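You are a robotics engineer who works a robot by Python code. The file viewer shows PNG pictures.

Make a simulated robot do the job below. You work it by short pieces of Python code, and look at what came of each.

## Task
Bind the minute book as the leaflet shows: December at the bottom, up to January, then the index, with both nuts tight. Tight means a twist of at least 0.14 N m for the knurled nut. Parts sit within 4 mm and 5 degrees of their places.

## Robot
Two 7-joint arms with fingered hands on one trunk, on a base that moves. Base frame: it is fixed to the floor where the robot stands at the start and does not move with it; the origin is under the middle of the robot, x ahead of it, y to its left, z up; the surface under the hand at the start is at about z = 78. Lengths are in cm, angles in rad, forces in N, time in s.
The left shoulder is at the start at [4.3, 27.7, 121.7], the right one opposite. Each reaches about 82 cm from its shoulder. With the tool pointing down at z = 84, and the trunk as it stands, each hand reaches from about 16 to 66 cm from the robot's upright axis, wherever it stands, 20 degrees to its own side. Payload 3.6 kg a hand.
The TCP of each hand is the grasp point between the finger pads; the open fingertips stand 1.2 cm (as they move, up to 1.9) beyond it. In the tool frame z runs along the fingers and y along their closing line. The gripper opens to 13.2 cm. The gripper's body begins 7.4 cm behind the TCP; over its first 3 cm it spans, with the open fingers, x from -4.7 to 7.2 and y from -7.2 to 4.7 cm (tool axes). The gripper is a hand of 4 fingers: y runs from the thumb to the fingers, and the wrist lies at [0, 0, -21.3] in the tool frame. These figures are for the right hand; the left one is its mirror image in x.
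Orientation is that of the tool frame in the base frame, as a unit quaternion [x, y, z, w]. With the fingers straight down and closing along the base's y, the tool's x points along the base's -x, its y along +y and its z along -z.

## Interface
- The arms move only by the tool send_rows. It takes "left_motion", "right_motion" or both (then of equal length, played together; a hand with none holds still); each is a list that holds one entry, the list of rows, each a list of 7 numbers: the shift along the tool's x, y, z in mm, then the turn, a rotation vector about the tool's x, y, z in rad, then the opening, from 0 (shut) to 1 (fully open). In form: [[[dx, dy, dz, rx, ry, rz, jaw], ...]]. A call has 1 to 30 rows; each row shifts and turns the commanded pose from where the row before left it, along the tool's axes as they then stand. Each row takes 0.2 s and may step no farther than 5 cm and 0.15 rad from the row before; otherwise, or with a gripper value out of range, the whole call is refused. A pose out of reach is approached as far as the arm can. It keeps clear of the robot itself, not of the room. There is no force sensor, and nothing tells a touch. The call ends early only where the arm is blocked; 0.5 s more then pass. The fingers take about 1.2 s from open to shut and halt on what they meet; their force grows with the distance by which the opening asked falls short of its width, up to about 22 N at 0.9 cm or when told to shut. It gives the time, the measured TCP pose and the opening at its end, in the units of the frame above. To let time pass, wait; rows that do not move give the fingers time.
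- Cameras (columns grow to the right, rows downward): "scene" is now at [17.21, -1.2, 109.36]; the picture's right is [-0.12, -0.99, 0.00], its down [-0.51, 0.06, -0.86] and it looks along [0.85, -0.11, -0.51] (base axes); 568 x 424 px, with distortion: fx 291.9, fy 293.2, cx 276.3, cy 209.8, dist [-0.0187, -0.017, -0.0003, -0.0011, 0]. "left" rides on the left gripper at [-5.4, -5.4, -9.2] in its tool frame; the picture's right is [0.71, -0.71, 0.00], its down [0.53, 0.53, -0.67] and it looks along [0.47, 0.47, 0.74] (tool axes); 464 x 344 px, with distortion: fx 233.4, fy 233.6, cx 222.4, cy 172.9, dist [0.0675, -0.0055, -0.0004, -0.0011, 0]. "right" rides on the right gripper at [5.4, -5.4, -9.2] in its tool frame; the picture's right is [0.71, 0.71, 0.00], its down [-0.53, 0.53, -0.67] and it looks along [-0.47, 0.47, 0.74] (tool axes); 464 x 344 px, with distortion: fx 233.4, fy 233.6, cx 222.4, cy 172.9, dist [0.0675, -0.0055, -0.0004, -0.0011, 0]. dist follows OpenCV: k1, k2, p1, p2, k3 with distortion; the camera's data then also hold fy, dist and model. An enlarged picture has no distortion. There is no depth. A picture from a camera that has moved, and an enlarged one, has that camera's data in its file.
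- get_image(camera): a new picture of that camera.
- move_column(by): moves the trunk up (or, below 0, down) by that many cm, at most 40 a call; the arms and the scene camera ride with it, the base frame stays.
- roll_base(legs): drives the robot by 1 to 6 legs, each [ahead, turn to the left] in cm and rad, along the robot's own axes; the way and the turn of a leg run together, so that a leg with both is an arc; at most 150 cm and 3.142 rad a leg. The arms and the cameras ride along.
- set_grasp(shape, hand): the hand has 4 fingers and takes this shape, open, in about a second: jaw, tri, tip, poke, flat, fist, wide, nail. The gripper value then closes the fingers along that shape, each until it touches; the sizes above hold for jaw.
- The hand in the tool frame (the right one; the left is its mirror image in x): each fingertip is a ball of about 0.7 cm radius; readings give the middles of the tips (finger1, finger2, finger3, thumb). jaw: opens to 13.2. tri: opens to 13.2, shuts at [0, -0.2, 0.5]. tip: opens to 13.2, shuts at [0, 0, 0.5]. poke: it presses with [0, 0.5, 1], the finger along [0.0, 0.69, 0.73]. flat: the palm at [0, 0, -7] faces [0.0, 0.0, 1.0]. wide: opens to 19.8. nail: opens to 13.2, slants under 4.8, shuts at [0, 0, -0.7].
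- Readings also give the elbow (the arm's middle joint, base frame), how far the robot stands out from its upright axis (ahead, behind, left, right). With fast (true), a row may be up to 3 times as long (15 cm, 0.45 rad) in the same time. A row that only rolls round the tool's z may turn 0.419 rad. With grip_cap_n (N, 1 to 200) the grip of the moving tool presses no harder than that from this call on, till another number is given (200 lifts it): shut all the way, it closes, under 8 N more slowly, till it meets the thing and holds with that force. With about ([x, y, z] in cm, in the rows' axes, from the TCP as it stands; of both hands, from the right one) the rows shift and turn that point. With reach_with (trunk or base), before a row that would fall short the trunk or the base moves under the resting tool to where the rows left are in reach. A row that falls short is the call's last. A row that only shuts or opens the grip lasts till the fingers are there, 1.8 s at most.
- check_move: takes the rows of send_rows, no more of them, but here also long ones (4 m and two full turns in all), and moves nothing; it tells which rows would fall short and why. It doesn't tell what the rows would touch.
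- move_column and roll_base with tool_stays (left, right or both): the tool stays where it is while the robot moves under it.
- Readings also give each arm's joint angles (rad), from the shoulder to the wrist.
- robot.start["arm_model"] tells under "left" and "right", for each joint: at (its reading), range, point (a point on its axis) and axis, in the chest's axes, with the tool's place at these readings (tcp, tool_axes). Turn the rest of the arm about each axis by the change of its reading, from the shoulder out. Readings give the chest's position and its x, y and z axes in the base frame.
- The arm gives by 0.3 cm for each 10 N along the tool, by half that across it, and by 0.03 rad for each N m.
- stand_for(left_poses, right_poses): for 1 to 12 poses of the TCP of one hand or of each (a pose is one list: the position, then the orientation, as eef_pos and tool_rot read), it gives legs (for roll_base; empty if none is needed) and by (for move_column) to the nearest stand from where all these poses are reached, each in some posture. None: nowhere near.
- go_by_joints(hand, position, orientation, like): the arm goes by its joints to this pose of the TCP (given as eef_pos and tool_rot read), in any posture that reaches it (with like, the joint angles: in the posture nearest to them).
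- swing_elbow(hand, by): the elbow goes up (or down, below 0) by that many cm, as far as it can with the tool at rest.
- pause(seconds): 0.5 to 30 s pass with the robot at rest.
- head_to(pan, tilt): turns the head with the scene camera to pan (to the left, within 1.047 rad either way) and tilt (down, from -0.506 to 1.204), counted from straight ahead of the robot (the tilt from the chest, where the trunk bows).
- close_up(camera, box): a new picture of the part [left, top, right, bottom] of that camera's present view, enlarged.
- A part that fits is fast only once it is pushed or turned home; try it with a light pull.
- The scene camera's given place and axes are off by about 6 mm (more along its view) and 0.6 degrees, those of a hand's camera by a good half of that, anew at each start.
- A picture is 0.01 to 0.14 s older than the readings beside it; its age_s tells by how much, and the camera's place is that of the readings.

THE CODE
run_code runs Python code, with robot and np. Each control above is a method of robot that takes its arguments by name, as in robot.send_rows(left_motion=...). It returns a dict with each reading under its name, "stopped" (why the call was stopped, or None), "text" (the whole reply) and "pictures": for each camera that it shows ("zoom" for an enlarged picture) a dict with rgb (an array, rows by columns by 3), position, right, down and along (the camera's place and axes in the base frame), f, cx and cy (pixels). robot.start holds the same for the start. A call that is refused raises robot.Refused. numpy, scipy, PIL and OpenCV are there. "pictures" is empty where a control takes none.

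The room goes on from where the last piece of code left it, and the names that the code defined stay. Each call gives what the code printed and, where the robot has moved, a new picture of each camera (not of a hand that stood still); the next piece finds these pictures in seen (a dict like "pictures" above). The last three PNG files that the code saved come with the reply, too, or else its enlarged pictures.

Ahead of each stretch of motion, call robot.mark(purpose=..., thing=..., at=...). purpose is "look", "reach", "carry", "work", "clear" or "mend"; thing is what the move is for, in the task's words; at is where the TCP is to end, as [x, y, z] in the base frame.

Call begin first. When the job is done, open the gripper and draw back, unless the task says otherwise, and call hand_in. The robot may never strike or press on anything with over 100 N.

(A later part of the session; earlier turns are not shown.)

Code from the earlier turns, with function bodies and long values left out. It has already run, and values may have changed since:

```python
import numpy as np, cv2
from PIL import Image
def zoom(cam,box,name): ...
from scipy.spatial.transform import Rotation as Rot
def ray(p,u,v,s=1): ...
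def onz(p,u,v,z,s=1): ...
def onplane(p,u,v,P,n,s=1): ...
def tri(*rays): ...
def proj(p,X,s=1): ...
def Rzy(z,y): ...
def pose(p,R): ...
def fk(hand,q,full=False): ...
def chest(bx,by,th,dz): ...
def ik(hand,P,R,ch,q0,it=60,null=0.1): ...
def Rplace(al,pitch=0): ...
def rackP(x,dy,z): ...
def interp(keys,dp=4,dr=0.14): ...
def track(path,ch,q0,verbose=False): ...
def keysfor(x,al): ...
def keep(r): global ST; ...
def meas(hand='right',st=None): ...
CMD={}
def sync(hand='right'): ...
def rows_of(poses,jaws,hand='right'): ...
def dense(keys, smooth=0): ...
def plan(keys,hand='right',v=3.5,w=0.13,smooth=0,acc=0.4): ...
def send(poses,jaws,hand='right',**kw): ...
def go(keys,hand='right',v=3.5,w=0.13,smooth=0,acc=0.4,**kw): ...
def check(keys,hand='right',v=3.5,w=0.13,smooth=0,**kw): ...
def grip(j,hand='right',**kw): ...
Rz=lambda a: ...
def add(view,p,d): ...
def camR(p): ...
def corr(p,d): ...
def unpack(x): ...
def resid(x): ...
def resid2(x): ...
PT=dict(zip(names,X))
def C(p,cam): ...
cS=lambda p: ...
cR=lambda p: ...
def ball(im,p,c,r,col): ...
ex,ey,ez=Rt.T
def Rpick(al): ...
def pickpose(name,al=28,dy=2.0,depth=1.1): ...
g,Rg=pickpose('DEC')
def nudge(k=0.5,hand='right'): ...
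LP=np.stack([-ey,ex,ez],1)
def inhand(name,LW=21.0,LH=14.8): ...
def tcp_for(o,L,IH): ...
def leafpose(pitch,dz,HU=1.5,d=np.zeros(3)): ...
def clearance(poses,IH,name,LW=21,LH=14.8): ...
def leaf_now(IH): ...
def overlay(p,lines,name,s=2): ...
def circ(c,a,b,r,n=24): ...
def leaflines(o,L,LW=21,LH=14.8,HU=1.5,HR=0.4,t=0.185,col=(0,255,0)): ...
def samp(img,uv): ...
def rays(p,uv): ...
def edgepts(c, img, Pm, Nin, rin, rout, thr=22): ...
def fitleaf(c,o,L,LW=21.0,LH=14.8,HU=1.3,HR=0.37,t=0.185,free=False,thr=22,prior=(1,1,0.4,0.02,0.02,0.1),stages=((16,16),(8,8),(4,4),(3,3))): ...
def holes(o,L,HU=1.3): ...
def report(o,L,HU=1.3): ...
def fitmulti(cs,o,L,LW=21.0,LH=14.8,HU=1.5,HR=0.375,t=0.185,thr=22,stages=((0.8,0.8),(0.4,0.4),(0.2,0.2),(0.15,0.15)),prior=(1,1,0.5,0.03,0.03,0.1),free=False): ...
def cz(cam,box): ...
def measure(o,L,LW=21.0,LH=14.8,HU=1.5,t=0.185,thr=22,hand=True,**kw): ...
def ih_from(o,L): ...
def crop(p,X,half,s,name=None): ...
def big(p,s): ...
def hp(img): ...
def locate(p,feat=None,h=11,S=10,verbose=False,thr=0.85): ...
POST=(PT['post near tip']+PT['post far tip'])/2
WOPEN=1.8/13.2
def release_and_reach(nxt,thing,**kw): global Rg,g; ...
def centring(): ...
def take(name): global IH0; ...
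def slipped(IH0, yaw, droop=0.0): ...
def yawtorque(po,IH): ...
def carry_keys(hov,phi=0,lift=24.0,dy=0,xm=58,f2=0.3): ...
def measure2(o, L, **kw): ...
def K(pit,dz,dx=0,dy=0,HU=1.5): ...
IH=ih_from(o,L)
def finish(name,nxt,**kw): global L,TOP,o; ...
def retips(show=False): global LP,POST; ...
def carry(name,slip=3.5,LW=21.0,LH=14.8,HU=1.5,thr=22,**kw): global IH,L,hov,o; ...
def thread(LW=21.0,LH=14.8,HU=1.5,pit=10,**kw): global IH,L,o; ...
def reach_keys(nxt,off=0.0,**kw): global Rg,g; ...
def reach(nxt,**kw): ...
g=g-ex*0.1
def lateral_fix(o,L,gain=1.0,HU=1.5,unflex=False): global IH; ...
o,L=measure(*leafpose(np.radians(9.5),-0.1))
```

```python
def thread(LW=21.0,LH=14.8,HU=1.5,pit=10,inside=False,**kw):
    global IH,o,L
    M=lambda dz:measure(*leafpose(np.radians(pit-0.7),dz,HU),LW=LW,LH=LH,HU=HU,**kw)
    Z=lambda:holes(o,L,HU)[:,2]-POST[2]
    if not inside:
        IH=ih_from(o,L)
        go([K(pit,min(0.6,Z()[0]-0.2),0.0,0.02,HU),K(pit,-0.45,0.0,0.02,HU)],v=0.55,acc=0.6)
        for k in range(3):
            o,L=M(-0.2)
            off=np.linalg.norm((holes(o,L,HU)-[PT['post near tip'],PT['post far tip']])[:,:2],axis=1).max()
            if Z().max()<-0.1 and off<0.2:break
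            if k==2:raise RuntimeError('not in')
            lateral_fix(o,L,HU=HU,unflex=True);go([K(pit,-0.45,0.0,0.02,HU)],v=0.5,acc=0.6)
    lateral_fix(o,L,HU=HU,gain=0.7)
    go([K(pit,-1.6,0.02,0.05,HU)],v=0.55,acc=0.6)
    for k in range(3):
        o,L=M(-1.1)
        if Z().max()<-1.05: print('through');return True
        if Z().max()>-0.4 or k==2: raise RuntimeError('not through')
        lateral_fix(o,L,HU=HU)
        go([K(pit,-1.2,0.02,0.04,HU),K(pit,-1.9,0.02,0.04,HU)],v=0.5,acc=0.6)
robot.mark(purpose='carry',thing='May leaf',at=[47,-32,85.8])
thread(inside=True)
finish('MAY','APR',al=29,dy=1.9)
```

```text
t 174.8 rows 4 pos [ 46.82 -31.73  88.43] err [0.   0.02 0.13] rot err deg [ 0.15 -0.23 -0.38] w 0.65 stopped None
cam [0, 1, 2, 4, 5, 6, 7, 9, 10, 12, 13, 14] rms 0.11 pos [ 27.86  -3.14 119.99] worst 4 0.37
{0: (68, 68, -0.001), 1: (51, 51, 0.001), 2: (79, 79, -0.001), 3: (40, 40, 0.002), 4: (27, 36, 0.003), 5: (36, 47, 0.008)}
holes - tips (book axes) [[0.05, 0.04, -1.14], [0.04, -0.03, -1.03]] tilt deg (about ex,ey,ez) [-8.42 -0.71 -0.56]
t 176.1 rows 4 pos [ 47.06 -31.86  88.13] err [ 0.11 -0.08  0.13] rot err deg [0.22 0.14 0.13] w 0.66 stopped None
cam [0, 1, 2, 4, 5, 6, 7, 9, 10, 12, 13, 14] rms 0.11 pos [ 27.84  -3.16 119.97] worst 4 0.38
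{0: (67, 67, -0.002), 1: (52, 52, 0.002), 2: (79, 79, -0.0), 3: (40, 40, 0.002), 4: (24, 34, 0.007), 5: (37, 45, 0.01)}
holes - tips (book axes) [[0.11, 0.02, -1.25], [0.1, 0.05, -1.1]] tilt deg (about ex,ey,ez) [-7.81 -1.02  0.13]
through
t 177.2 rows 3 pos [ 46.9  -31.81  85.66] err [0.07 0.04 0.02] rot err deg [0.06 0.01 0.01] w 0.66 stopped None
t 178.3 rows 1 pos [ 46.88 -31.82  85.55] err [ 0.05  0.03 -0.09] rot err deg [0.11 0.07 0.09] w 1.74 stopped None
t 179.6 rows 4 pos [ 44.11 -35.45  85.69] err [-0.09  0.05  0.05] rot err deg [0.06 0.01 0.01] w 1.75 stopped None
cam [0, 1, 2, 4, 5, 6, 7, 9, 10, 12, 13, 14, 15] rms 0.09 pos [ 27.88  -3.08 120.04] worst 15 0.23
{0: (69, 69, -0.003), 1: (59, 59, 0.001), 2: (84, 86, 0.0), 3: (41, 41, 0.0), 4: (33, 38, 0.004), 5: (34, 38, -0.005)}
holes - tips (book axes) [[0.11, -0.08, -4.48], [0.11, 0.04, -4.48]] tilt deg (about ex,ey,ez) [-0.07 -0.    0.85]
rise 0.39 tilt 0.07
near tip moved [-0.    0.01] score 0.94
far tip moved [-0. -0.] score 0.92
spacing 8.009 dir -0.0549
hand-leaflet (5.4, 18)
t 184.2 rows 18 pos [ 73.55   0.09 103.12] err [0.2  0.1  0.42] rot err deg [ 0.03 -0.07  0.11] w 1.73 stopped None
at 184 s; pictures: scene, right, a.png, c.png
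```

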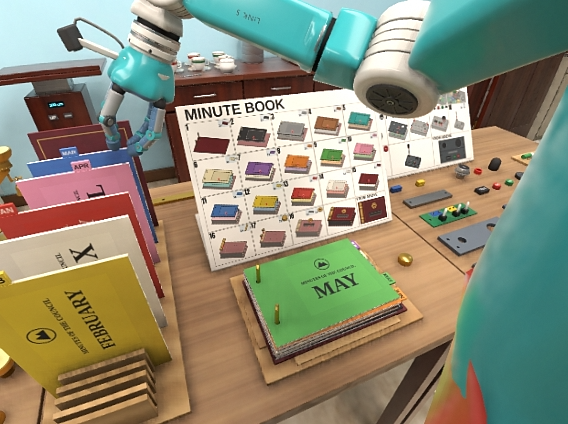

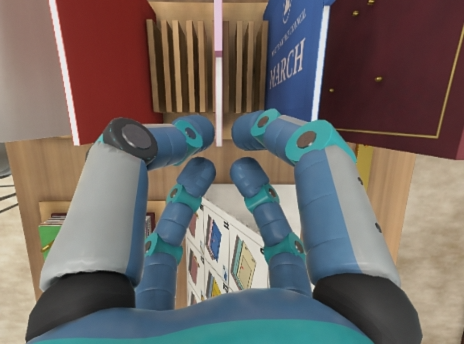

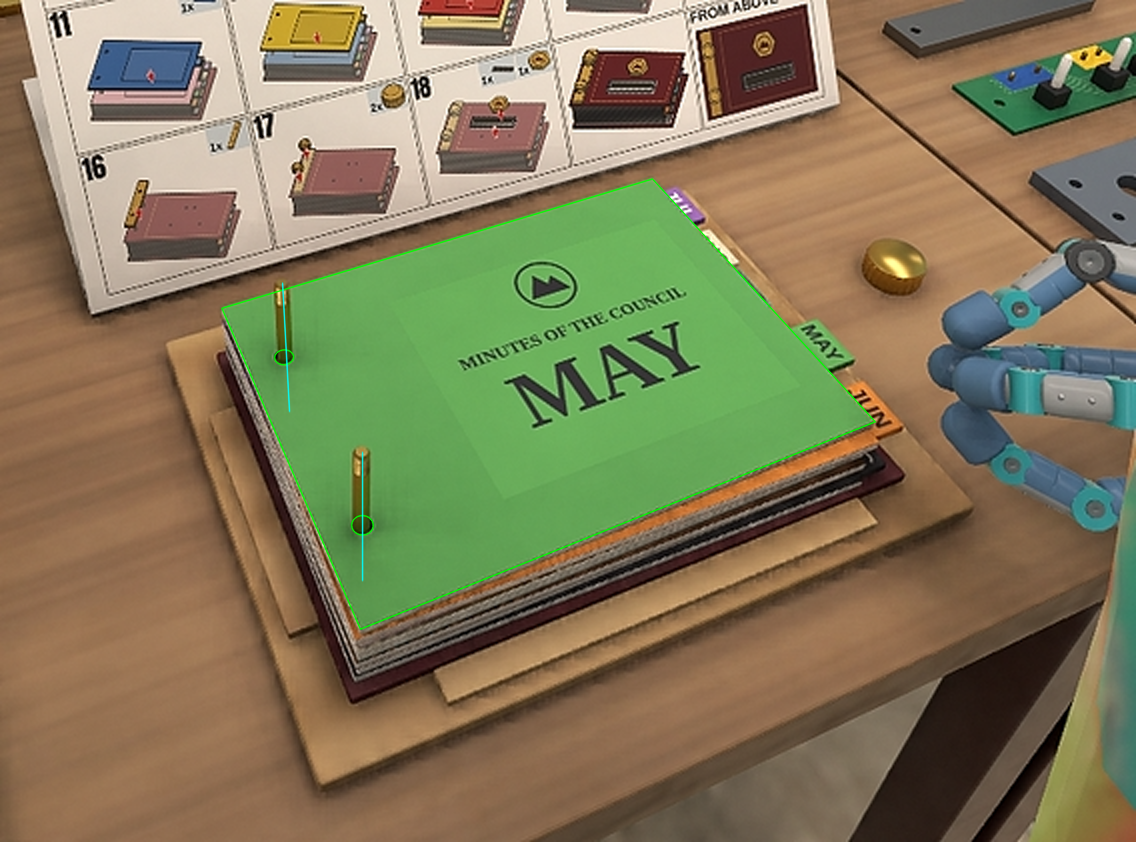

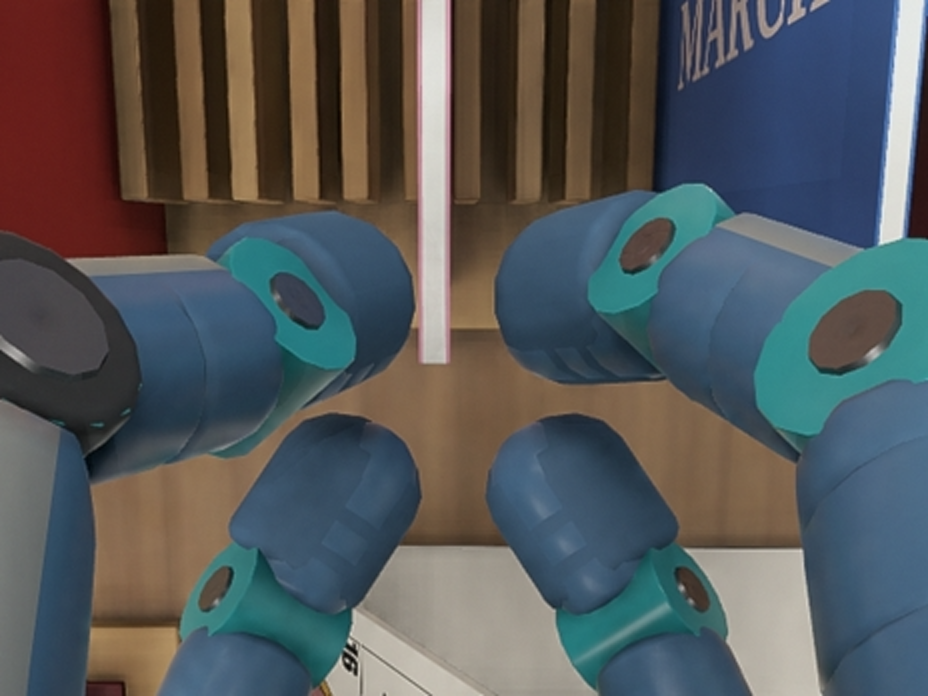

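```python
g=g-ex*0.05
take('APR')
carry('APR',slip=3.6,lift=25,phi=12,dy=2)
thread()
```

```text
t 185.4 rows 4 pos [73.42  1.89 98.94] err [ 0.02 -0.14 -0.09] rot err deg [-0.02  0.01  0.24] w 1.73 stopped None
t 186.8 rows 1 pos [73.46  1.88 98.94] err [ 0.06 -0.15 -0.09] rot err deg [-0.07 -0.11  0.1 ] w 0.69 stopped None
[[0.87, 0.03, 0.46], [0.04, 0.73, 0.43], [-0.79, 0.04, 0.38], [-0.04, -0.75, 0.46]]
24 {'leaves': (2.9, 8), 'rack': (9.0, 0), 'leaflet': (7.7, 1), 'hand-leaflet': (6.0, 0), 'posts': (1.6, 23), 'ymax': (-15.5, 5), 'xmin': (45.5, 22)}
t 192.8 rows 24 pos [ 47.31 -31.68  91.16] err [ 0.18  0.03 -0.21] rot err deg [0.08 0.07 0.23] w 0.65 stopped None
cam [0, 1, 2, 5, 6, 7, 9, 10, 12, 13, 14] rms 0.11 pos [ 27.87  -3.11 119.97] worst 7 0.38
{0: (68, 68, -0.002), 1: (51, 51, 0.001), 2: (76, 76, 0.0), 3: (42, 43, -0.002), 4: (39, 39, -0.003), 5: (48, 48, -0.002)}
holes - tips (book axes) [[0.3, 0.05, 1.36], [0.29, -0.02, 1.46]] tilt deg (about ex,ey,ez) [-9.87 -0.64 -0.6 ]
t 194.0 rows 4 pos [ 47.06 -31.72  89.47] err [ 0.02  0.03 -0.15] rot err deg [0.01 0.08 0.05] w 0.66 stopped None
cam [0, 1, 2, 4, 5, 6, 7, 9, 10, 12, 13, 14] rms 0.12 pos [ 27.87  -3.11 119.97] worst 4 0.38
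{0: (69, 69, -0.003), 1: (52, 52, -0.0), 2: (76, 77, -0.0), 3: (40, 40, -0.001), 4: (30, 40, 0.0), 5: (40, 48, -0.002)}
holes - tips (book axes) [[-0.04, 0.04, -0.48], [-0.05, -0.0, -0.47]] tilt deg (about ex,ey,ez) [-9.89 -0.04 -0.29]
t 195.1 rows 3 pos [ 46.94 -31.71  88.36] err [-0.22  0.03 -0.11] rot err deg [ 0.3  -0.02 -0.27] w 0.67 stopped None
cam [0, 1, 2, 4, 5, 6, 7, 9, 10, 12, 13, 14] rms 0.13 pos [ 27.84  -3.17 119.97] worst 4 0.48
{0: (66, 66, -0.003), 1: (52, 52, 0.0), 2: (76, 76, 0.0), 3: (39, 40, -0.002), 4: (25, 34, -0.004), 5: (35, 40, -0.002)}
holes - tips (book axes) [[-0.03, 0.06, -0.78], [-0.04, -0.01, -0.6]] tilt deg (about ex,ey,ez) [-7.5  -1.21 -0.64]
t 196.4 rows 4 pos [ 47.15 -31.85  88.09] err [-0.24 -0.06 -0.08] rot err deg [ 0.41 -0.37 -0.24] w 0.67 stopped None
cam [0, 1, 2, 5, 6, 7, 9, 10, 12, 13, 14] rms 0.09 pos [ 27.84  -3.15 119.97] worst 0 0.23
{0: (67, 67, -0.008), 1: (52, 52, 0.001), 2: (78, 78, -0.001), 3: (40, 40, -0.002), 4: (21, 32, 0.01), 5: (36, 44, 0.0)}
holes - tips (book axes) [[0.09, 0.05, -1.12], [0.08, 0.05, -0.89]] tilt deg (about ex,ey,ez) [-7.39 -1.6  -0.12]
t 197.7 rows 4 pos [ 47.16 -31.79  88.08] err [-0.16  0.01 -0.09] rot err deg [ 0.19 -0.19 -0.26] w 0.67 stopped None
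cam [0, 1, 2, 4, 5, 6, 7, 9, 10, 12, 13, 14] rms 0.09 pos [ 27.87  -3.09 119.95] worst 0 0.19
{0: (68, 68, -0.003), 1: (53, 53, 0.0), 2: (78, 78, -0.001), 3: (39, 39, -0.001), 4: (27, 37, 0.0), 5: (38, 45, -0.006)}
holes - tips (book axes) [[0.02, 0.03, -1.8], [0.01, 0.05, -1.69]] tilt deg (about ex,ey,ez) [-9.63 -0.69  0.08]
through
at 198 s; pictures: scene, right, a.png
```

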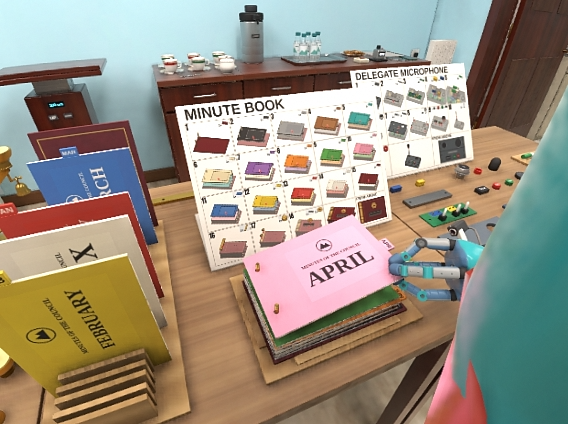

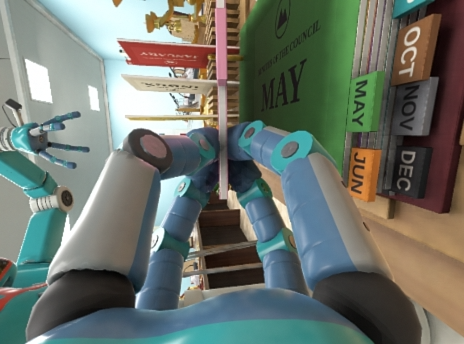

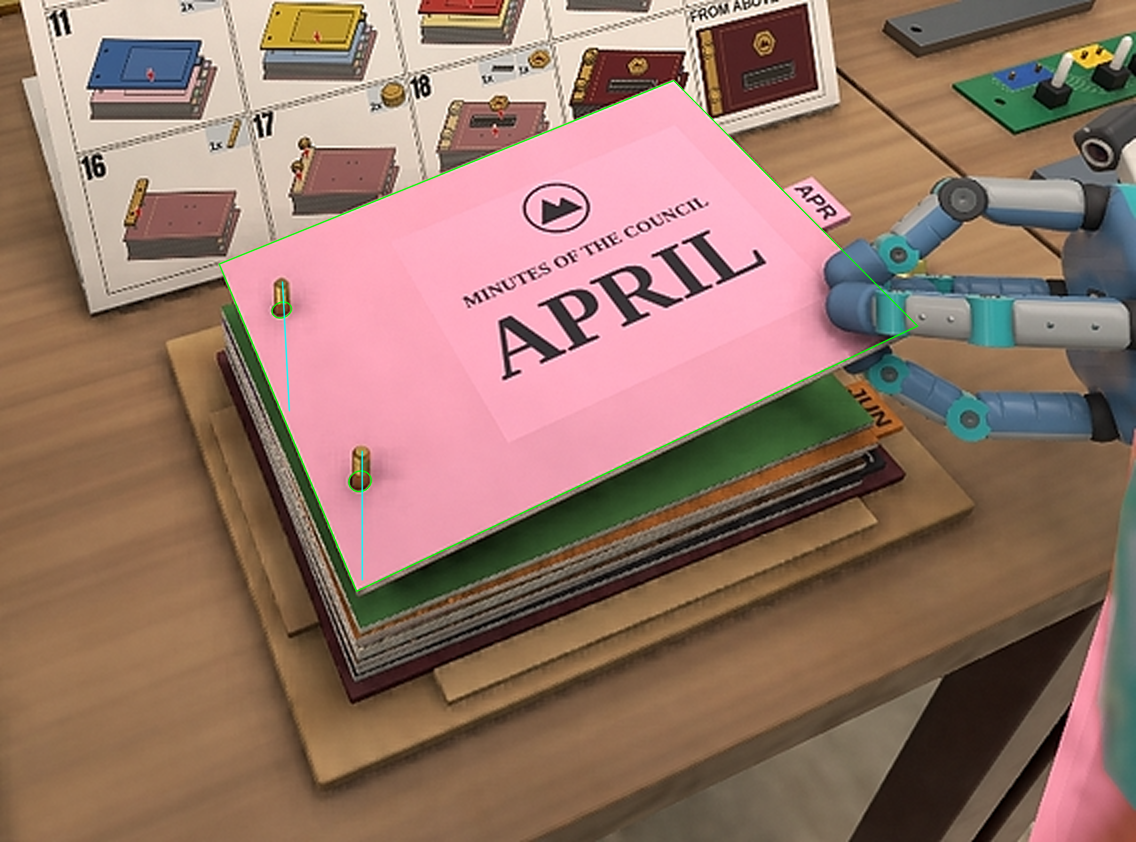

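```python
def thread(LW=21.0,LH=14.8,HU=1.5,pit=10,inside=False,**kw):
    global IH,o,L
    M=lambda dz:measure(*leafpose(np.radians(pit-0.7),dz,HU),LW=LW,LH=LH,HU=HU,**kw)
    Z=lambda:holes(o,L,HU)[:,2]-POST[2]
    if not inside:
        IH=ih_from(o,L)
        go([K(pit,min(0.6,Z()[0]-0.2),0.0,0.0,HU),K(pit,-0.45,0.0,0.0,HU)],v=0.55,acc=0.6)
        for k in range(3):
            o,L=M(-0.2)
            off=np.linalg.norm((holes(o,L,HU)-[PT['post near tip'],PT['post far tip']])[:,:2],axis=1).max()
            if Z().max()<-0.1 and off<0.2:break
            if k==2:raise RuntimeError('not in')
            lateral_fix(o,L,HU=HU,unflex=True);go([K(pit,-0.45,0.0,0.0,HU)],v=0.5,acc=0.6)
    lateral_fix(o,L,HU=HU,gain=0.7)
    go([K(pit,-0.8,0.02,0.03,HU),K(pit,-1.7,0.02,-0.05,HU)],v=0.5,acc=0.6)
    for k in range(3):
        o,L=M(-1.1)
        if Z().max()<-1.0: print('through');return True
        if Z().max()>-0.4 or k==2: raise RuntimeError('not through')
        lateral_fix(o,L,HU=HU)
        go([K(pit,-1.2,0.02,0.0,HU),K(pit,-1.9,0.02,-0.04,HU)],v=0.5,acc=0.6)
finish('APR','MAR',al=27,dy=1.9)
```

```text
t 198.8 rows 3 pos [ 47.   -31.79  86.16] err [-0.27  0.09 -0.03] rot err deg [ 0.16  0.15 -0.06] w 0.68 stopped None
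t 200.1 rows 1 pos [ 46.99 -31.74  86.16] err [-0.28  0.14 -0.03] rot err deg [ 0.3   0.1  -0.12] w 1.64 stopped None
t 201.4 rows 4 pos [ 44.56 -35.47  86.2 ] err [-0.15  0.11  0.01] rot err deg [ 0.3   0.1  -0.12] w 1.89 stopped None
cam [0, 1, 2, 4, 5, 6, 7, 9, 10, 12, 13, 14, 15] rms 0.09 pos [ 27.87  -3.09 119.97] worst 15 0.21
{0: (68, 68, 0.006), 1: (59, 59, -0.001), 2: (81, 82, 0.001), 3: (40, 40, 0.0), 4: (31, 40, 0.004), 5: (30, 41, -0.004)}
holes - tips (book axes) [[0.0, -0.09, -4.08], [-0.01, -0.06, -4.07]] tilt deg (about ex,ey,ez) [-0.06 -0.09  0.21]
rise 0.41 tilt 0.11
near tip moved [-0.03  0.  ] score 0.82
far tip moved [-0.01  0.03] score 0.85
spacing 8.025 dir -0.0519
hand-leaflet (2.1, 18)
t 206.1 rows 18 pos [ 79.01  -0.2  102.24] err [-0.12 -0.04 -0.54] rot err deg [-0.01  0.22 -0.03] w 1.75 stopped None
at 206 s; pictures: scene, right, a.png, c.png
```

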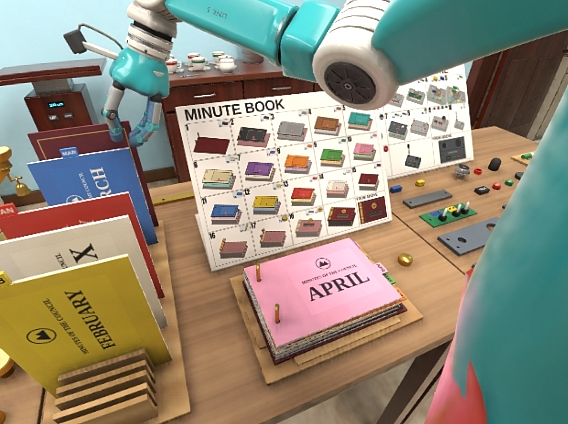

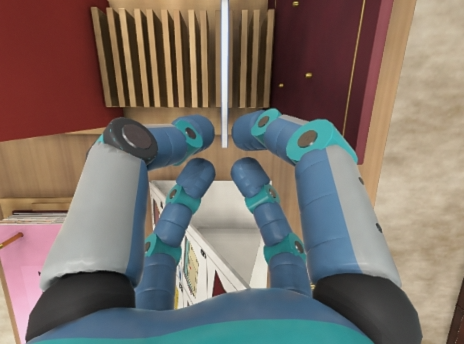

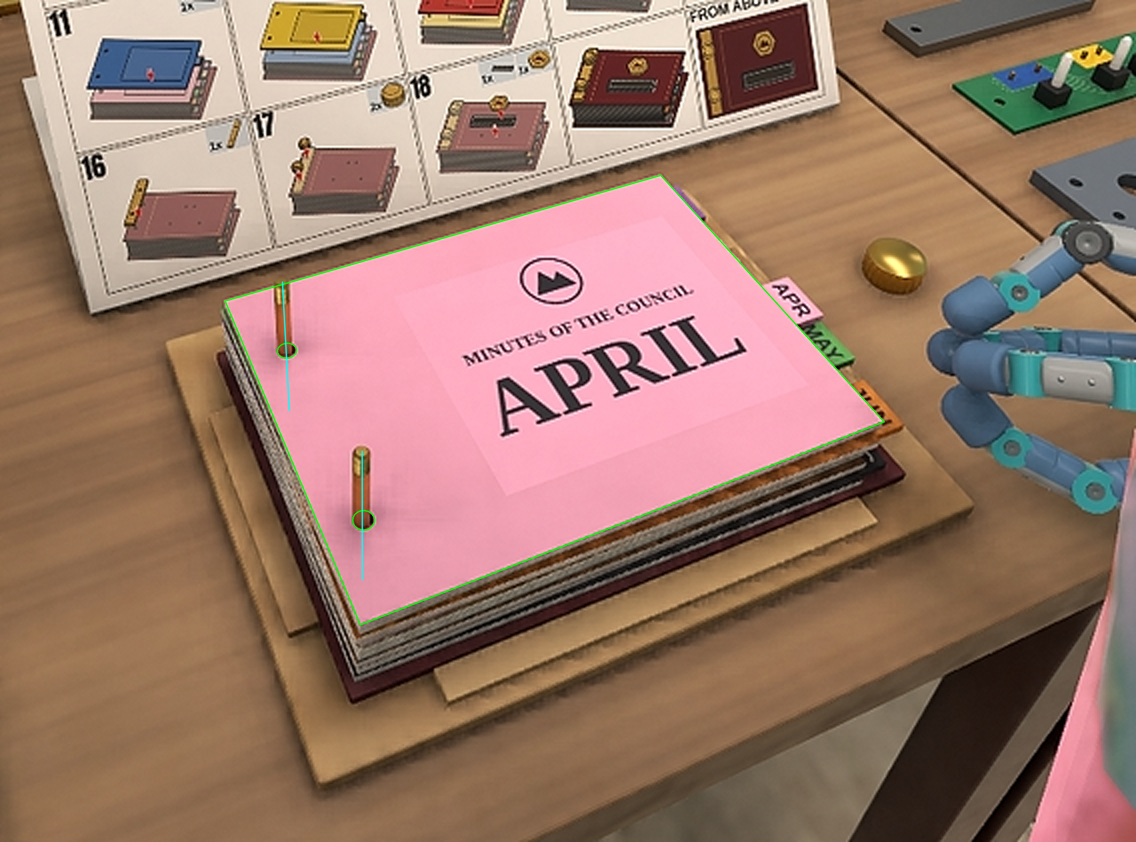

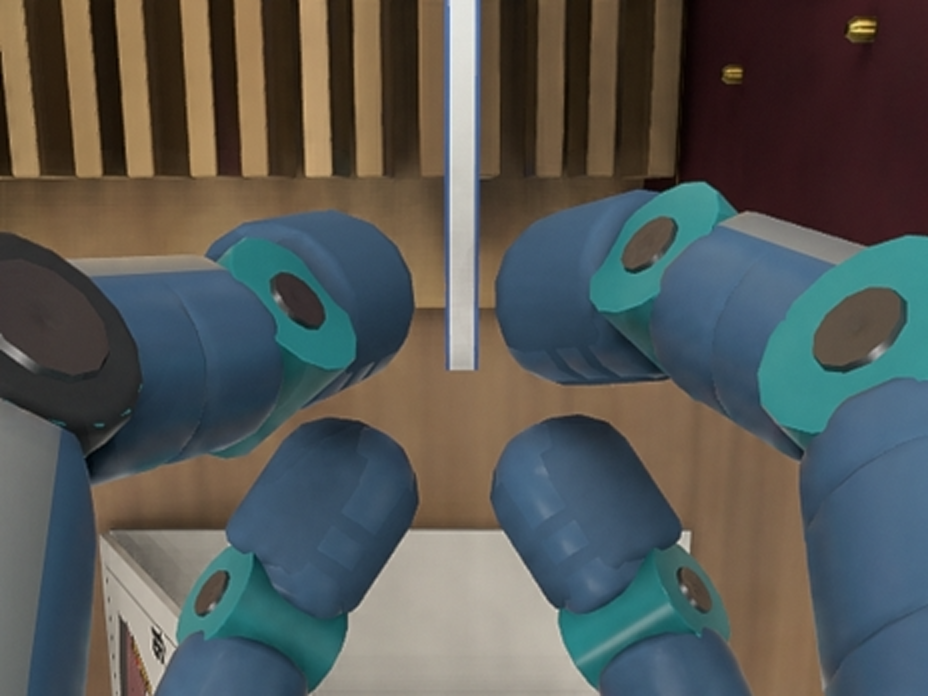

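```python
def showtips(name='b'):
    dS=locate(cz('scene',[215,195,435,395]));c=corr(C(cz('scene',[222,250,316,320]),'S'),dS);ims=[];qs=[]
    for a in('near','far'):
        k=f'post {a} tip';q=crop(c,PT[k],30,9);im=big(q,9).copy();cv2.circle(im,tuple(proj(q,PT[k],9)[0].round().astype(int).tolist()),3,(255,0,0),-1);ims.append(im);qs.append(q);print(a,PT[k],proj(q,PT[k],9)[0])
    Image.fromarray(np.hstack(ims)).save(name+'.png');return qs
qs=showtips()
def retips(show=False): pass
take('MAR')
carry('MAR',slip=3.6,lift=25,phi=12,dy=2)
```

```text
near [ 49.67 -13.53  86.76] [276.64 278.53]
far [ 57.69 -13.94  86.76] [275.03 277.29]
t 207.4 rows 4 pos [79.11  1.91 99.01] err [-0.11  0.17 -0.03] rot err deg [-0.01  0.22 -0.03] w 1.75 stopped None
t 208.5 rows 1 pos [79.06  2.04 99.  ] err [-0.16  0.3  -0.04] rot err deg [-0.01  0.22 -0.03] w 0.49 stopped None
[[0.72, 0.06, 0.42], [-0.02, 0.81, 0.51], [-0.81, 0.02, 0.49], [-0.07, -0.8, 0.48]]
24 {'leaves': (3.3, 10), 'rack': (9.0, 0), 'leaflet': (8.2, 2), 'hand-leaflet': (2.9, 0), 'posts': (1.6, 23), 'ymax': (-15.2, 5), 'xmin': (45.6, 23)}
t 213.9 rows 24 pos [ 47.49 -31.82  91.51] err [ 0.1  -0.08  0.06] rot err deg [-0.19 -0.03 -0.01] w 0.49 stopped None
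cam [0, 1, 2, 4, 5, 6, 7, 9, 10, 12, 13, 14] rms 0.1 pos [ 27.87  -3.14 120.06] worst 4 0.24
{0: (69, 69, 0.003), 1: (52, 52, 0.002), 2: (76, 76, 0.001), 3: (40, 40, -0.001), 4: (40, 40, 0.006), 5: (48, 48, 0.002)}
holes - tips (book axes) [[0.13, -0.11, 1.48], [0.11, -0.08, 1.54]] tilt deg (about ex,ey,ez) [-10.01  -0.47   0.17]
at 214 s; pictures: scene, right, b.png, a.png
```

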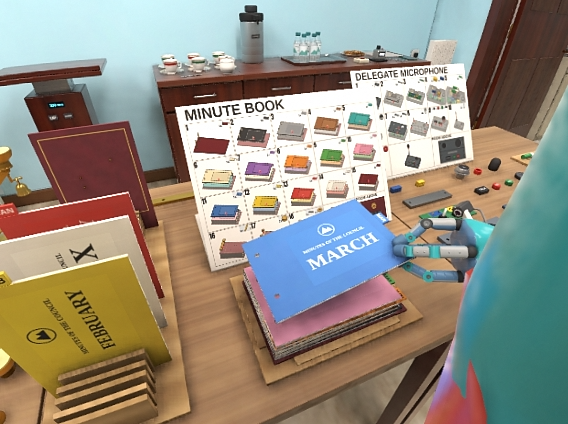

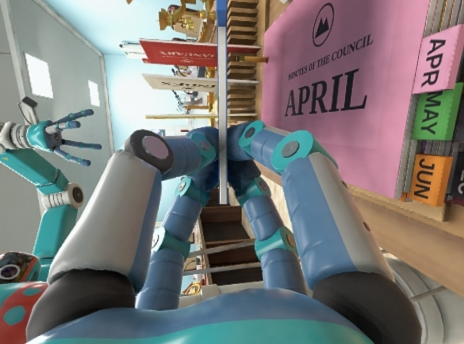

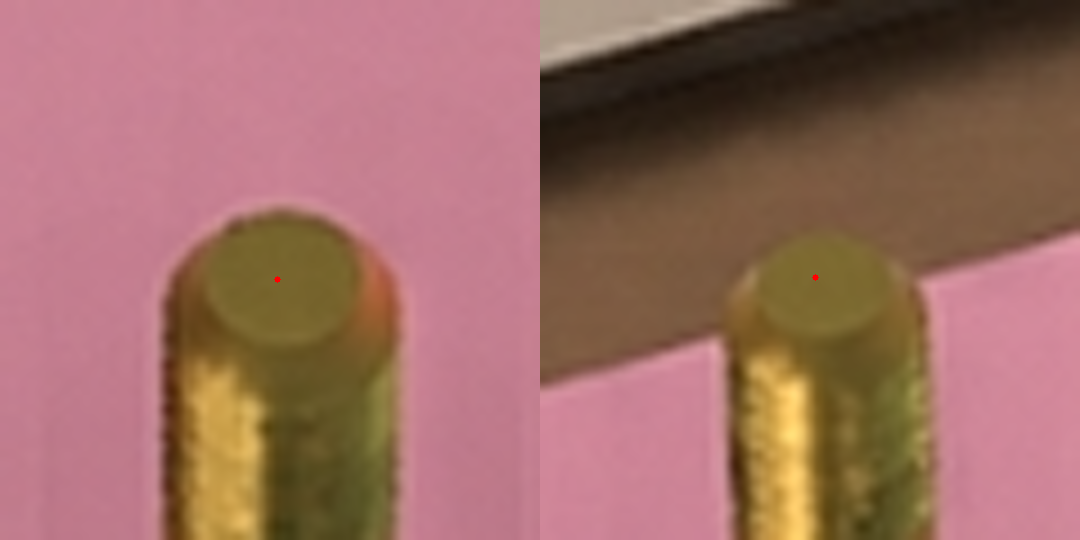

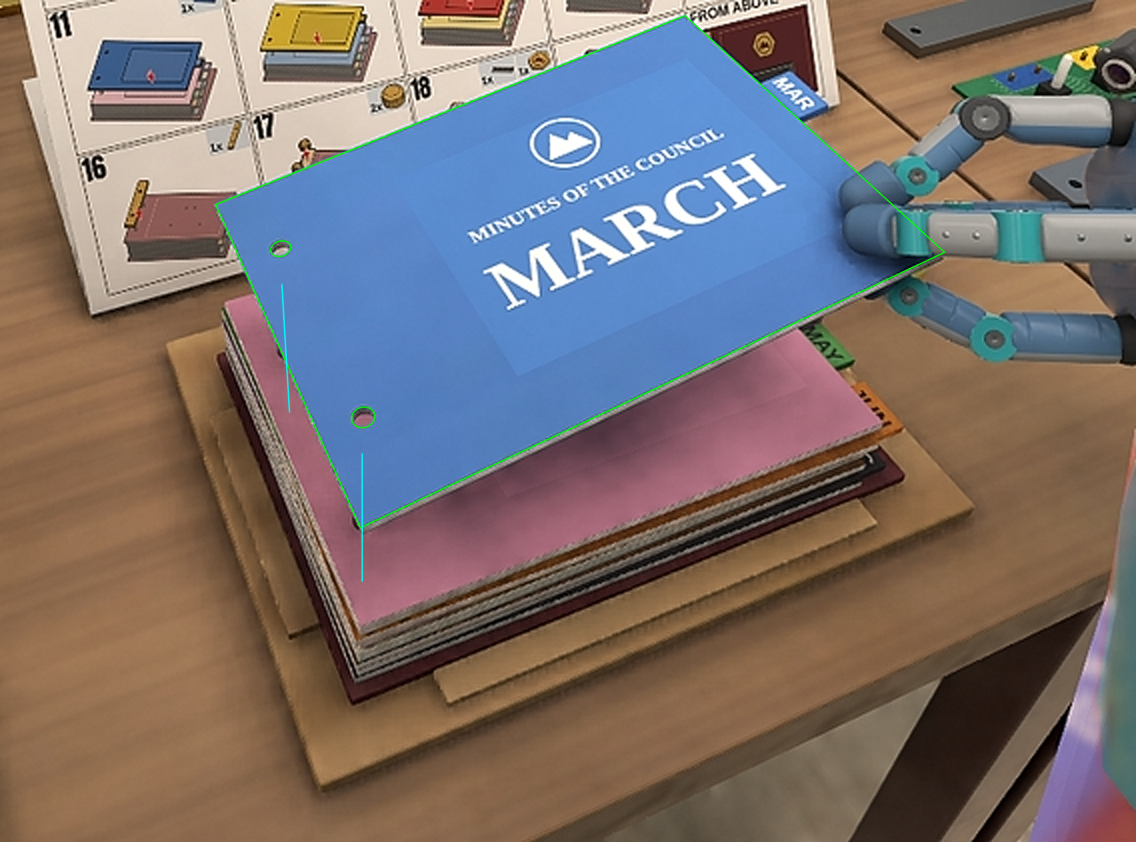

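```python
def settips(qs,un,uf):
    global POST,LP
    PT['post near tip']=onz(qs[0],*un,PT['post near tip'][2],9);PT['post far tip']=onz(qs[1],*uf,PT['post far tip'][2],9)
    POST=(PT['post near tip']+PT['post far tip'])/2;dv=PT['post far tip']-PT['post near tip'];bx=dv/np.linalg.norm(dv);LP=np.stack([-np.cross(ez,bx),bx,ez],1);print(PT['post near tip'],PT['post far tip'],np.linalg.norm(dv))
settips(qs,(283,278),(285,282))
thread()
finish('MAR','FEB',al=30,dy=1.9)
```

```text
[ 49.67 -13.54  86.76] [ 57.66 -13.96  86.76] 8.001397322835535
t 215.2 rows 5 pos [ 47.19 -31.52  89.52] err [-0.02  0.12 -0.01] rot err deg [ 0.13 -0.04  0.29] w 0.45 stopped None
cam [0, 1, 2, 5, 6, 7, 9, 10, 12, 13, 14] rms 0.09 pos [ 27.87  -3.13 120.07] worst 0 0.25
{0: (67, 67, 0.003), 1: (51, 51, 0.001), 2: (77, 77, 0.002), 3: (38, 38, 0.001), 4: (39, 39, -0.003), 5: (48, 48, -0.0)}
holes - tips (book axes) [[-0.25, 0.12, 0.09], [-0.25, 0.16, 0.18]] tilt deg (about ex,ey,ez) [-8.04 -0.65  0.22]
t 215.8 rows 1 pos [ 47.42 -31.71  89.29] err [ 0.01 -0.05 -0.24] rot err deg [-0.01 -0.16 -0.04] w 0.45 stopped None
cam [0, 1, 2, 4, 5, 6, 7, 9, 10, 12, 13, 14] rms 0.1 pos [ 27.87  -3.14 120.06] worst 7 0.3
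{0: (68, 68, 0.003), 1: (53, 53, -0.0), 2: (78, 78, 0.001), 3: (40, 40, 0.0), 4: (31, 39, 0.003), 5: (38, 48, 0.003)}
holes - tips (book axes) [[0.03, -0.03, -0.56], [0.02, -0.02, -0.54]] tilt deg (about ex,ey,ez) [-9.8  -0.13  0.07]
t 216.8 rows 4 pos [ 47.42 -31.58  88.22] err [ 0.03  0.11 -0.06] rot err deg [-0.21 -0.18  0.  ] w 0.45 stopped None
cam [0, 1, 2, 5, 6, 7, 9, 10, 12, 13, 14] rms 0.1 pos [ 27.87  -3.12 120.05] worst 0 0.24
{0: (68, 68, 0.001), 1: (53, 53, 0.001), 2: (79, 79, -0.0), 3: (40, 40, 0.002), 4: (25, 38, 0.011), 5: (36, 46, 0.004)}
holes - tips (book axes) [[0.09, -0.0, -1.78], [0.09, -0.02, -1.74]] tilt deg (about ex,ey,ez) [-9.89 -0.27 -0.17]
through
t 217.9 rows 3 pos [ 47.36 -31.71  86.45] err [ 0.01  0.02 -0.05] rot err deg [-0.06 -0.14 -0.2 ] w 0.45 stopped None
t 219.4 rows 1 pos [ 47.35 -31.72  86.45] err [-0.    0.01 -0.05] rot err deg [-0.01 -0.07 -0.12] w 1.79 stopped None
t 220.7 rows 4 pos [ 44.73 -35.61  86.53] err [-0.1  -0.16  0.03] rot err deg [-0.01 -0.07 -0.12] w 1.95 stopped None
cam [0, 1, 2, 4, 5, 6, 7, 9, 10, 12, 13, 14, 15] rms 0.09 pos [ 27.86  -3.1  120.  ] worst 15 0.22
{0: (69, 69, 0.002), 1: (59, 59, -0.0), 2: (82, 83, 0.001), 3: (40, 40, 0.0), 4: (36, 38, 0.007), 5: (33, 41, -0.002)}
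holes - tips (book axes) [[0.08, -0.07, -3.68], [0.07, -0.07, -3.69]] tilt deg (about ex,ey,ez) [-0.    0.03  0.01]
rise 0.4 tilt 0.03
hand-leaflet (20.3, 0)
t 224.7 rows 18 pos [ 52.98   0.92 102.76] err [ 0.03 -0.01  0.1 ] rot err deg [0.06 0.21 0.27] w 1.95 stopped None
at 225 s; pictures: scene, right, a.png, c.png
```

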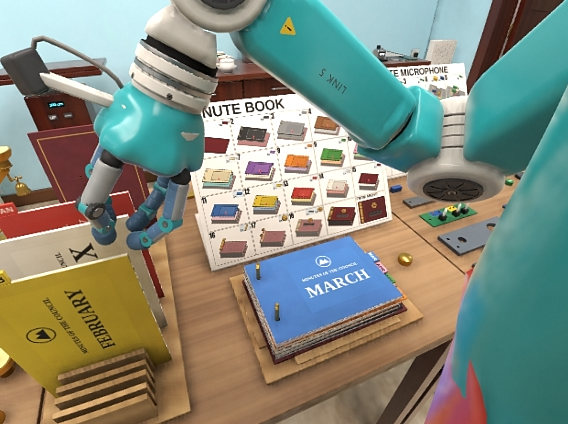

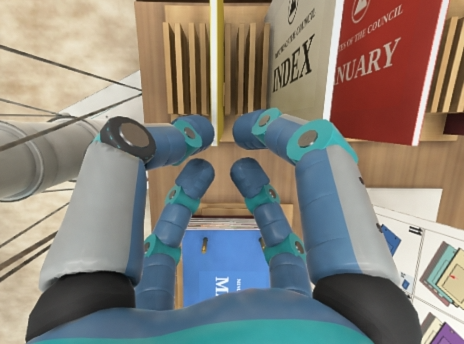

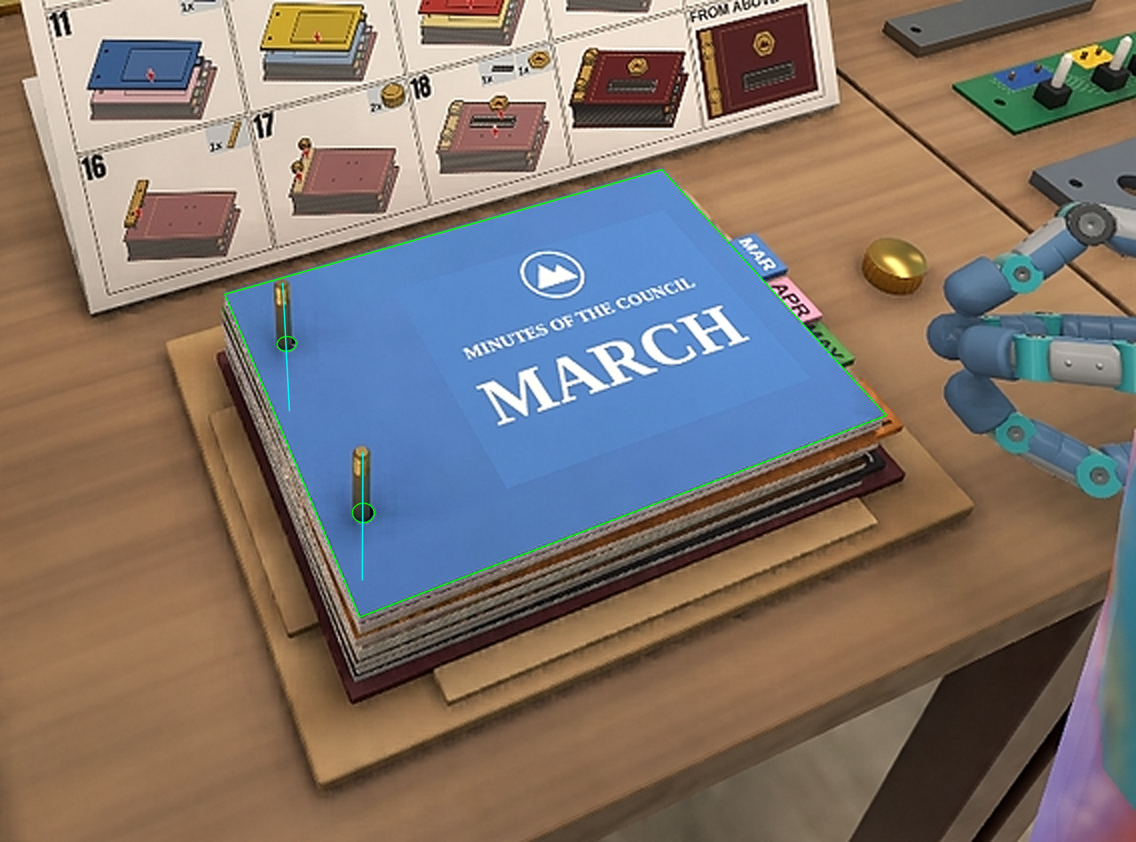

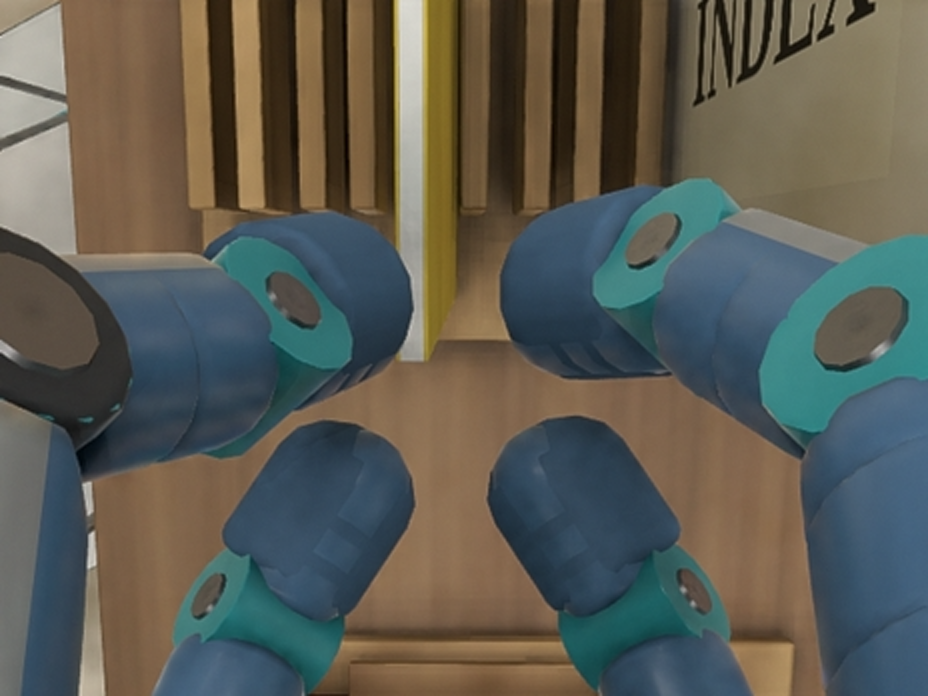

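```python
def take(name,w=None,shift=0.0):
    global IH0
    nudge(0.5)
    if w is None: go([(g,Rg,WOPEN)],v=1.8,acc=0.5)
    else:
        po,ja=plan([(g-Rg[:,2]*3.2+ex*shift,Rg),(g+ex*shift*0.5,Rg)],v=1.3,acc=0.4,smooth=0.5);send(po,[w/13.2]*len(po))
    grip(0.0);nudge(0.5)
    IH0=inhand(name) if name!='COV' else inhand(name,23.4,15.8)
    print(ST['right_fingertips'])
take('FEB',w=3.0,shift=-0.4)
carry('FEB',slip=3.3,lift=25.5,phi=0,dy=0)
thread()
```

```text
t 226.0 rows 5 pos [52.75  2.99 98.94] err [-0.11 -0.05 -0.09] rot err deg [0.07 0.24 0.17] w 3.01 stopped None
t 227.5 rows 1 pos [52.78  2.99 98.93] err [-0.08 -0.05 -0.1 ] rot err deg [0.11 0.13 0.14] w 0.58 stopped None
[[0.84, 0.0, 0.55], [0.0, 0.83, 0.37], [-0.79, 0.07, 0.49], [-0.04, -0.87, 0.38]]
25 {'leaves': (2.3, 15), 'rack': (9.0, 0), 'leaflet': (10.1, 24), 'hand-leaflet': (21.4, 24), 'posts': (1.6, 24), 'ymax': (-16.2, 0), 'xmin': (45.5, 23)}
t 233.0 rows 25 pos [ 47.04 -31.7   91.39] err [-0.14 -0.02 -0.2 ] rot err deg [-0.11 -0.28 -0.04] w 0.58 stopped None
cam [0, 1, 2, 5, 6, 7, 9, 10, 12, 13, 14] rms 0.1 pos [ 27.87  -3.11 119.96] worst 5 0.26
{0: (68, 68, 0.002), 1: (50, 50, 0.001), 2: (75, 75, 0.002), 3: (40, 40, -0.001), 4: (37, 37, -0.005), 5: (48, 48, -0.004)}
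holes - tips (book axes) [[-0.24, 0.0, 1.29], [-0.24, 0.12, 1.43]] tilt deg (about ex,ey,ez) [-10.22  -1.08   0.78]
t 234.5 rows 5 pos [ 47.09 -31.71  89.99] err [-0.11 -0.03  0.19] rot err deg [-0.17 -0.36  0.04] w 0.58 stopped None
cam [0, 1, 2, 5, 6, 7, 9, 10, 12, 13, 14] rms 0.1 pos [ 27.87  -3.1  119.97] worst 5 0.27
{0: (68, 68, 0.002), 1: (51, 51, -0.0), 2: (79, 79, -0.0), 3: (38, 38, -0.001), 4: (39, 39, -0.004), 5: (48, 48, -0.003)}
holes - tips (book axes) [[0.06, -0.04, -0.03], [0.06, -0.04, -0.01]] tilt deg (about ex,ey,ez) [-9.98 -0.14  0.02]
t 235.2 rows 1 pos [ 47.07 -31.74  89.85] err [-0.07 -0.11  0.05] rot err deg [-0.17 -0.28 -0.02] w 0.59 stopped None
cam [0, 1, 2, 5, 6, 7, 9, 10, 12, 13, 14] rms 0.1 pos [ 27.87  -3.08 119.97] worst 7 0.26
{0: (68, 68, 0.003), 1: (51, 51, -0.0), 2: (79, 79, -0.0), 3: (41, 41, -0.001), 4: (39, 39, -0.006), 5: (48, 48, -0.005)}
holes - tips (book axes) [[-0.02, -0.0, -0.13], [-0.02, 0.0, -0.11]] tilt deg (about ex,ey,ez) [-10.04  -0.09   0.02]
t 236.5 rows 4 pos [ 47.16 -31.66  88.51] err [-0.01  0.02 -0.04] rot err deg [-0.03 -0.34 -0.06] w 0.59 stopped None
cam [0, 1, 2, 5, 6, 7, 9, 10, 12, 13, 14] rms 0.08 pos [ 27.87  -3.08 119.97] worst 5 0.22
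{0: (69, 69, 0.0), 1: (52, 52, -0.002), 2: (78, 78, 0.0), 3: (39, 39, -0.0), 4: (28, 37, 0.002), 5: (33, 45, 0.001)}
holes - tips (book axes) [[0.04, 0.02, -1.42], [0.04, 0.02, -1.4]] tilt deg (about ex,ey,ez) [-10.03  -0.08   0.06]
through
at 237 s; pictures: scene, right, a.png
```

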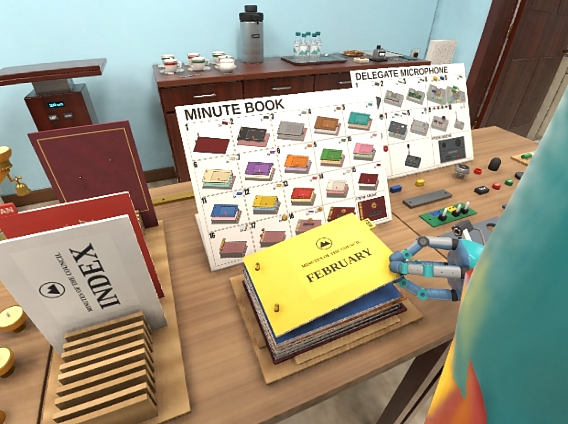

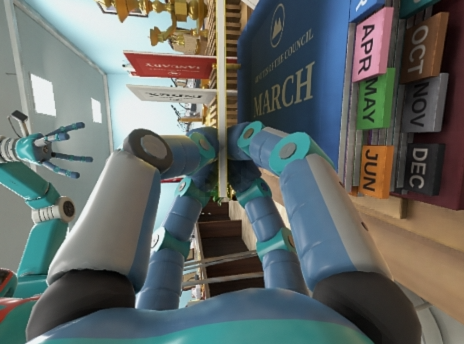

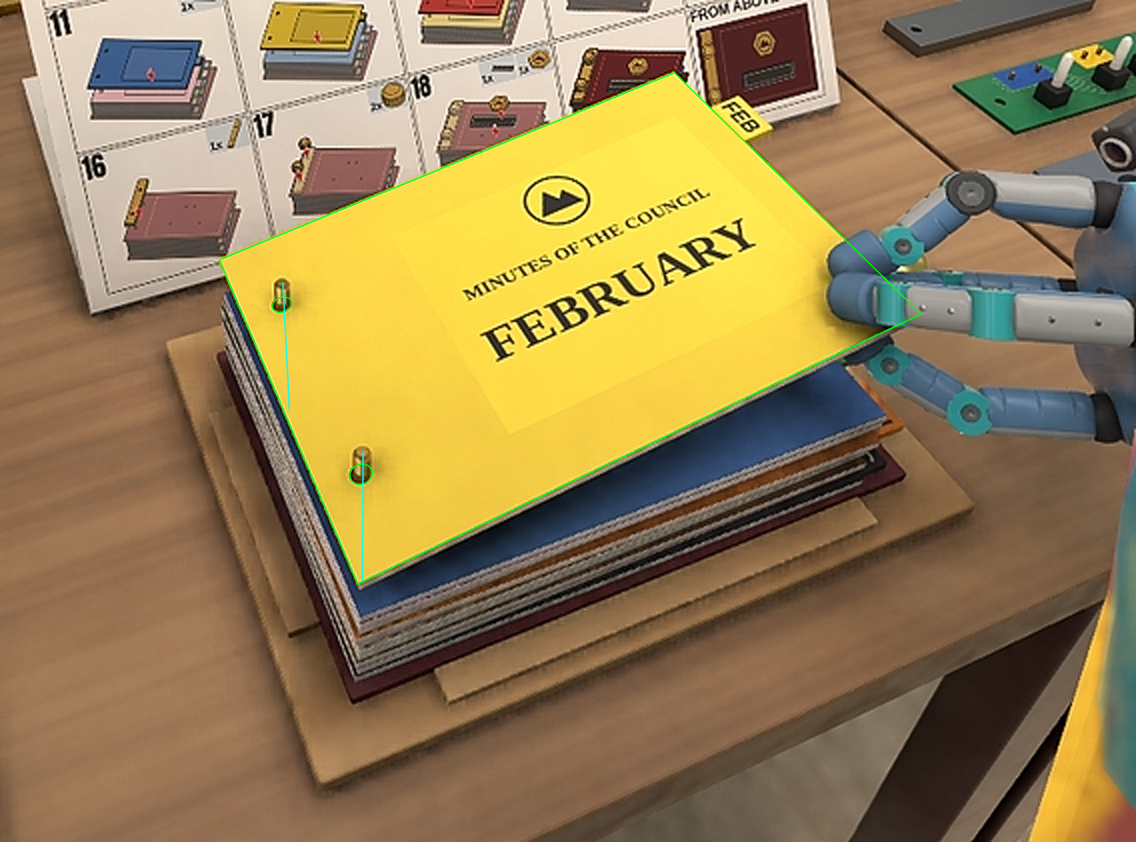

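```python
def thread(LW=21.0,LH=14.8,HU=1.5,pit=10,inside=False,end=-1.7,**kw):
    global IH,o,L
    M=lambda dz:measure(*leafpose(np.radians(pit-0.7),dz,HU),LW=LW,LH=LH,HU=HU,**kw)
    Z=lambda:holes(o,L,HU)[:,2]-POST[2]
    if not inside:
        IH=ih_from(o,L)
        go([K(pit,min(0.6,Z()[0]-0.2),0.0,0.0,HU),K(pit,-0.45,0.0,0.0,HU)],v=0.55,acc=0.6)
        for k in range(3):
            o,L=M(-0.2)
            off=np.linalg.norm((holes(o,L,HU)-[PT['post near tip'],PT['post far tip']])[:,:2],axis=1).max()
            if (Z().max()<-0.1 and off<0.2) or (Z().max()<0.08 and off<0.13):break
            if k==2:raise RuntimeError('not in')
            lateral_fix(o,L,HU=HU,unflex=True);go([K(pit,-0.45,0.0,0.0,HU)],v=0.5,acc=0.6)
    lateral_fix(o,L,HU=HU,gain=0.7)
    go([K(pit,-0.8,0.02,0.03,HU),K(pit,end,0.02,-0.05,HU)],v=0.5,acc=0.6)
    for k in range(3):
        o,L=M(-1.1)
        if Z().max()<-1.0: print('through');return True
        if Z().max()>-0.4 or k==2: raise RuntimeError('not through')
        lateral_fix(o,L,HU=HU)
        go([K(pit,-1.2,0.02,0.0,HU),K(pit,min(end,-1.8),0.02,-0.04,HU)],v=0.5,acc=0.6)
_rk=reach_keys
def reach_keys(nxt,w=None,**kw):
    ks=_rk(nxt,**kw)
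    if w: ks[0]=(ks[0][0],ks[0][1],w/13.2)
    return ks
finish('FEB','JAN',al=30,dy=1.9,w=2.9)
```

```text
t 237.4 rows 2 pos [ 47.1  -31.75  87.15] err [-0.02 -0.02 -0.01] rot err deg [-0.18 -0.1   0.08] w 0.59 stopped None
t 238.5 rows 1 pos [ 47.1  -31.75  87.16] err [-0.02 -0.02 -0.  ] rot err deg [-0.18 -0.1   0.08] w 1.92 stopped None
t 240.3 rows 4 pos [ 44.19 -35.37  87.1 ] err [-0.19 -0.07 -0.06] rot err deg [-0.18 -0.1   0.08] w 1.8 stopped None
cam [0, 1, 2, 4, 5, 6, 7, 9, 10, 12, 13, 14, 15] rms 0.09 pos [ 27.86  -3.09 119.99] worst 15 0.24
{0: (69, 69, 0.003), 1: (59, 59, -0.001), 2: (83, 83, 0.0), 3: (38, 38, -0.005), 4: (31, 36, 0.003), 5: (33, 41, 0.004)}
holes - tips (book axes) [[0.15, -0.07, -3.32], [0.15, -0.01, -3.3]] tilt deg (about ex,ey,ez) [-0.06 -0.12  0.47]
rise 0.38 tilt 0.14
hand-leaflet (12.3, 18)
t 244.7 rows 18 pos [ 64.42   0.52 102.83] err [-0.14  0.16  0.16] rot err deg [-0.08 -0.3   0.02] w 2.89 stopped None
at 245 s; pictures: scene, right, a.png, c.png
```

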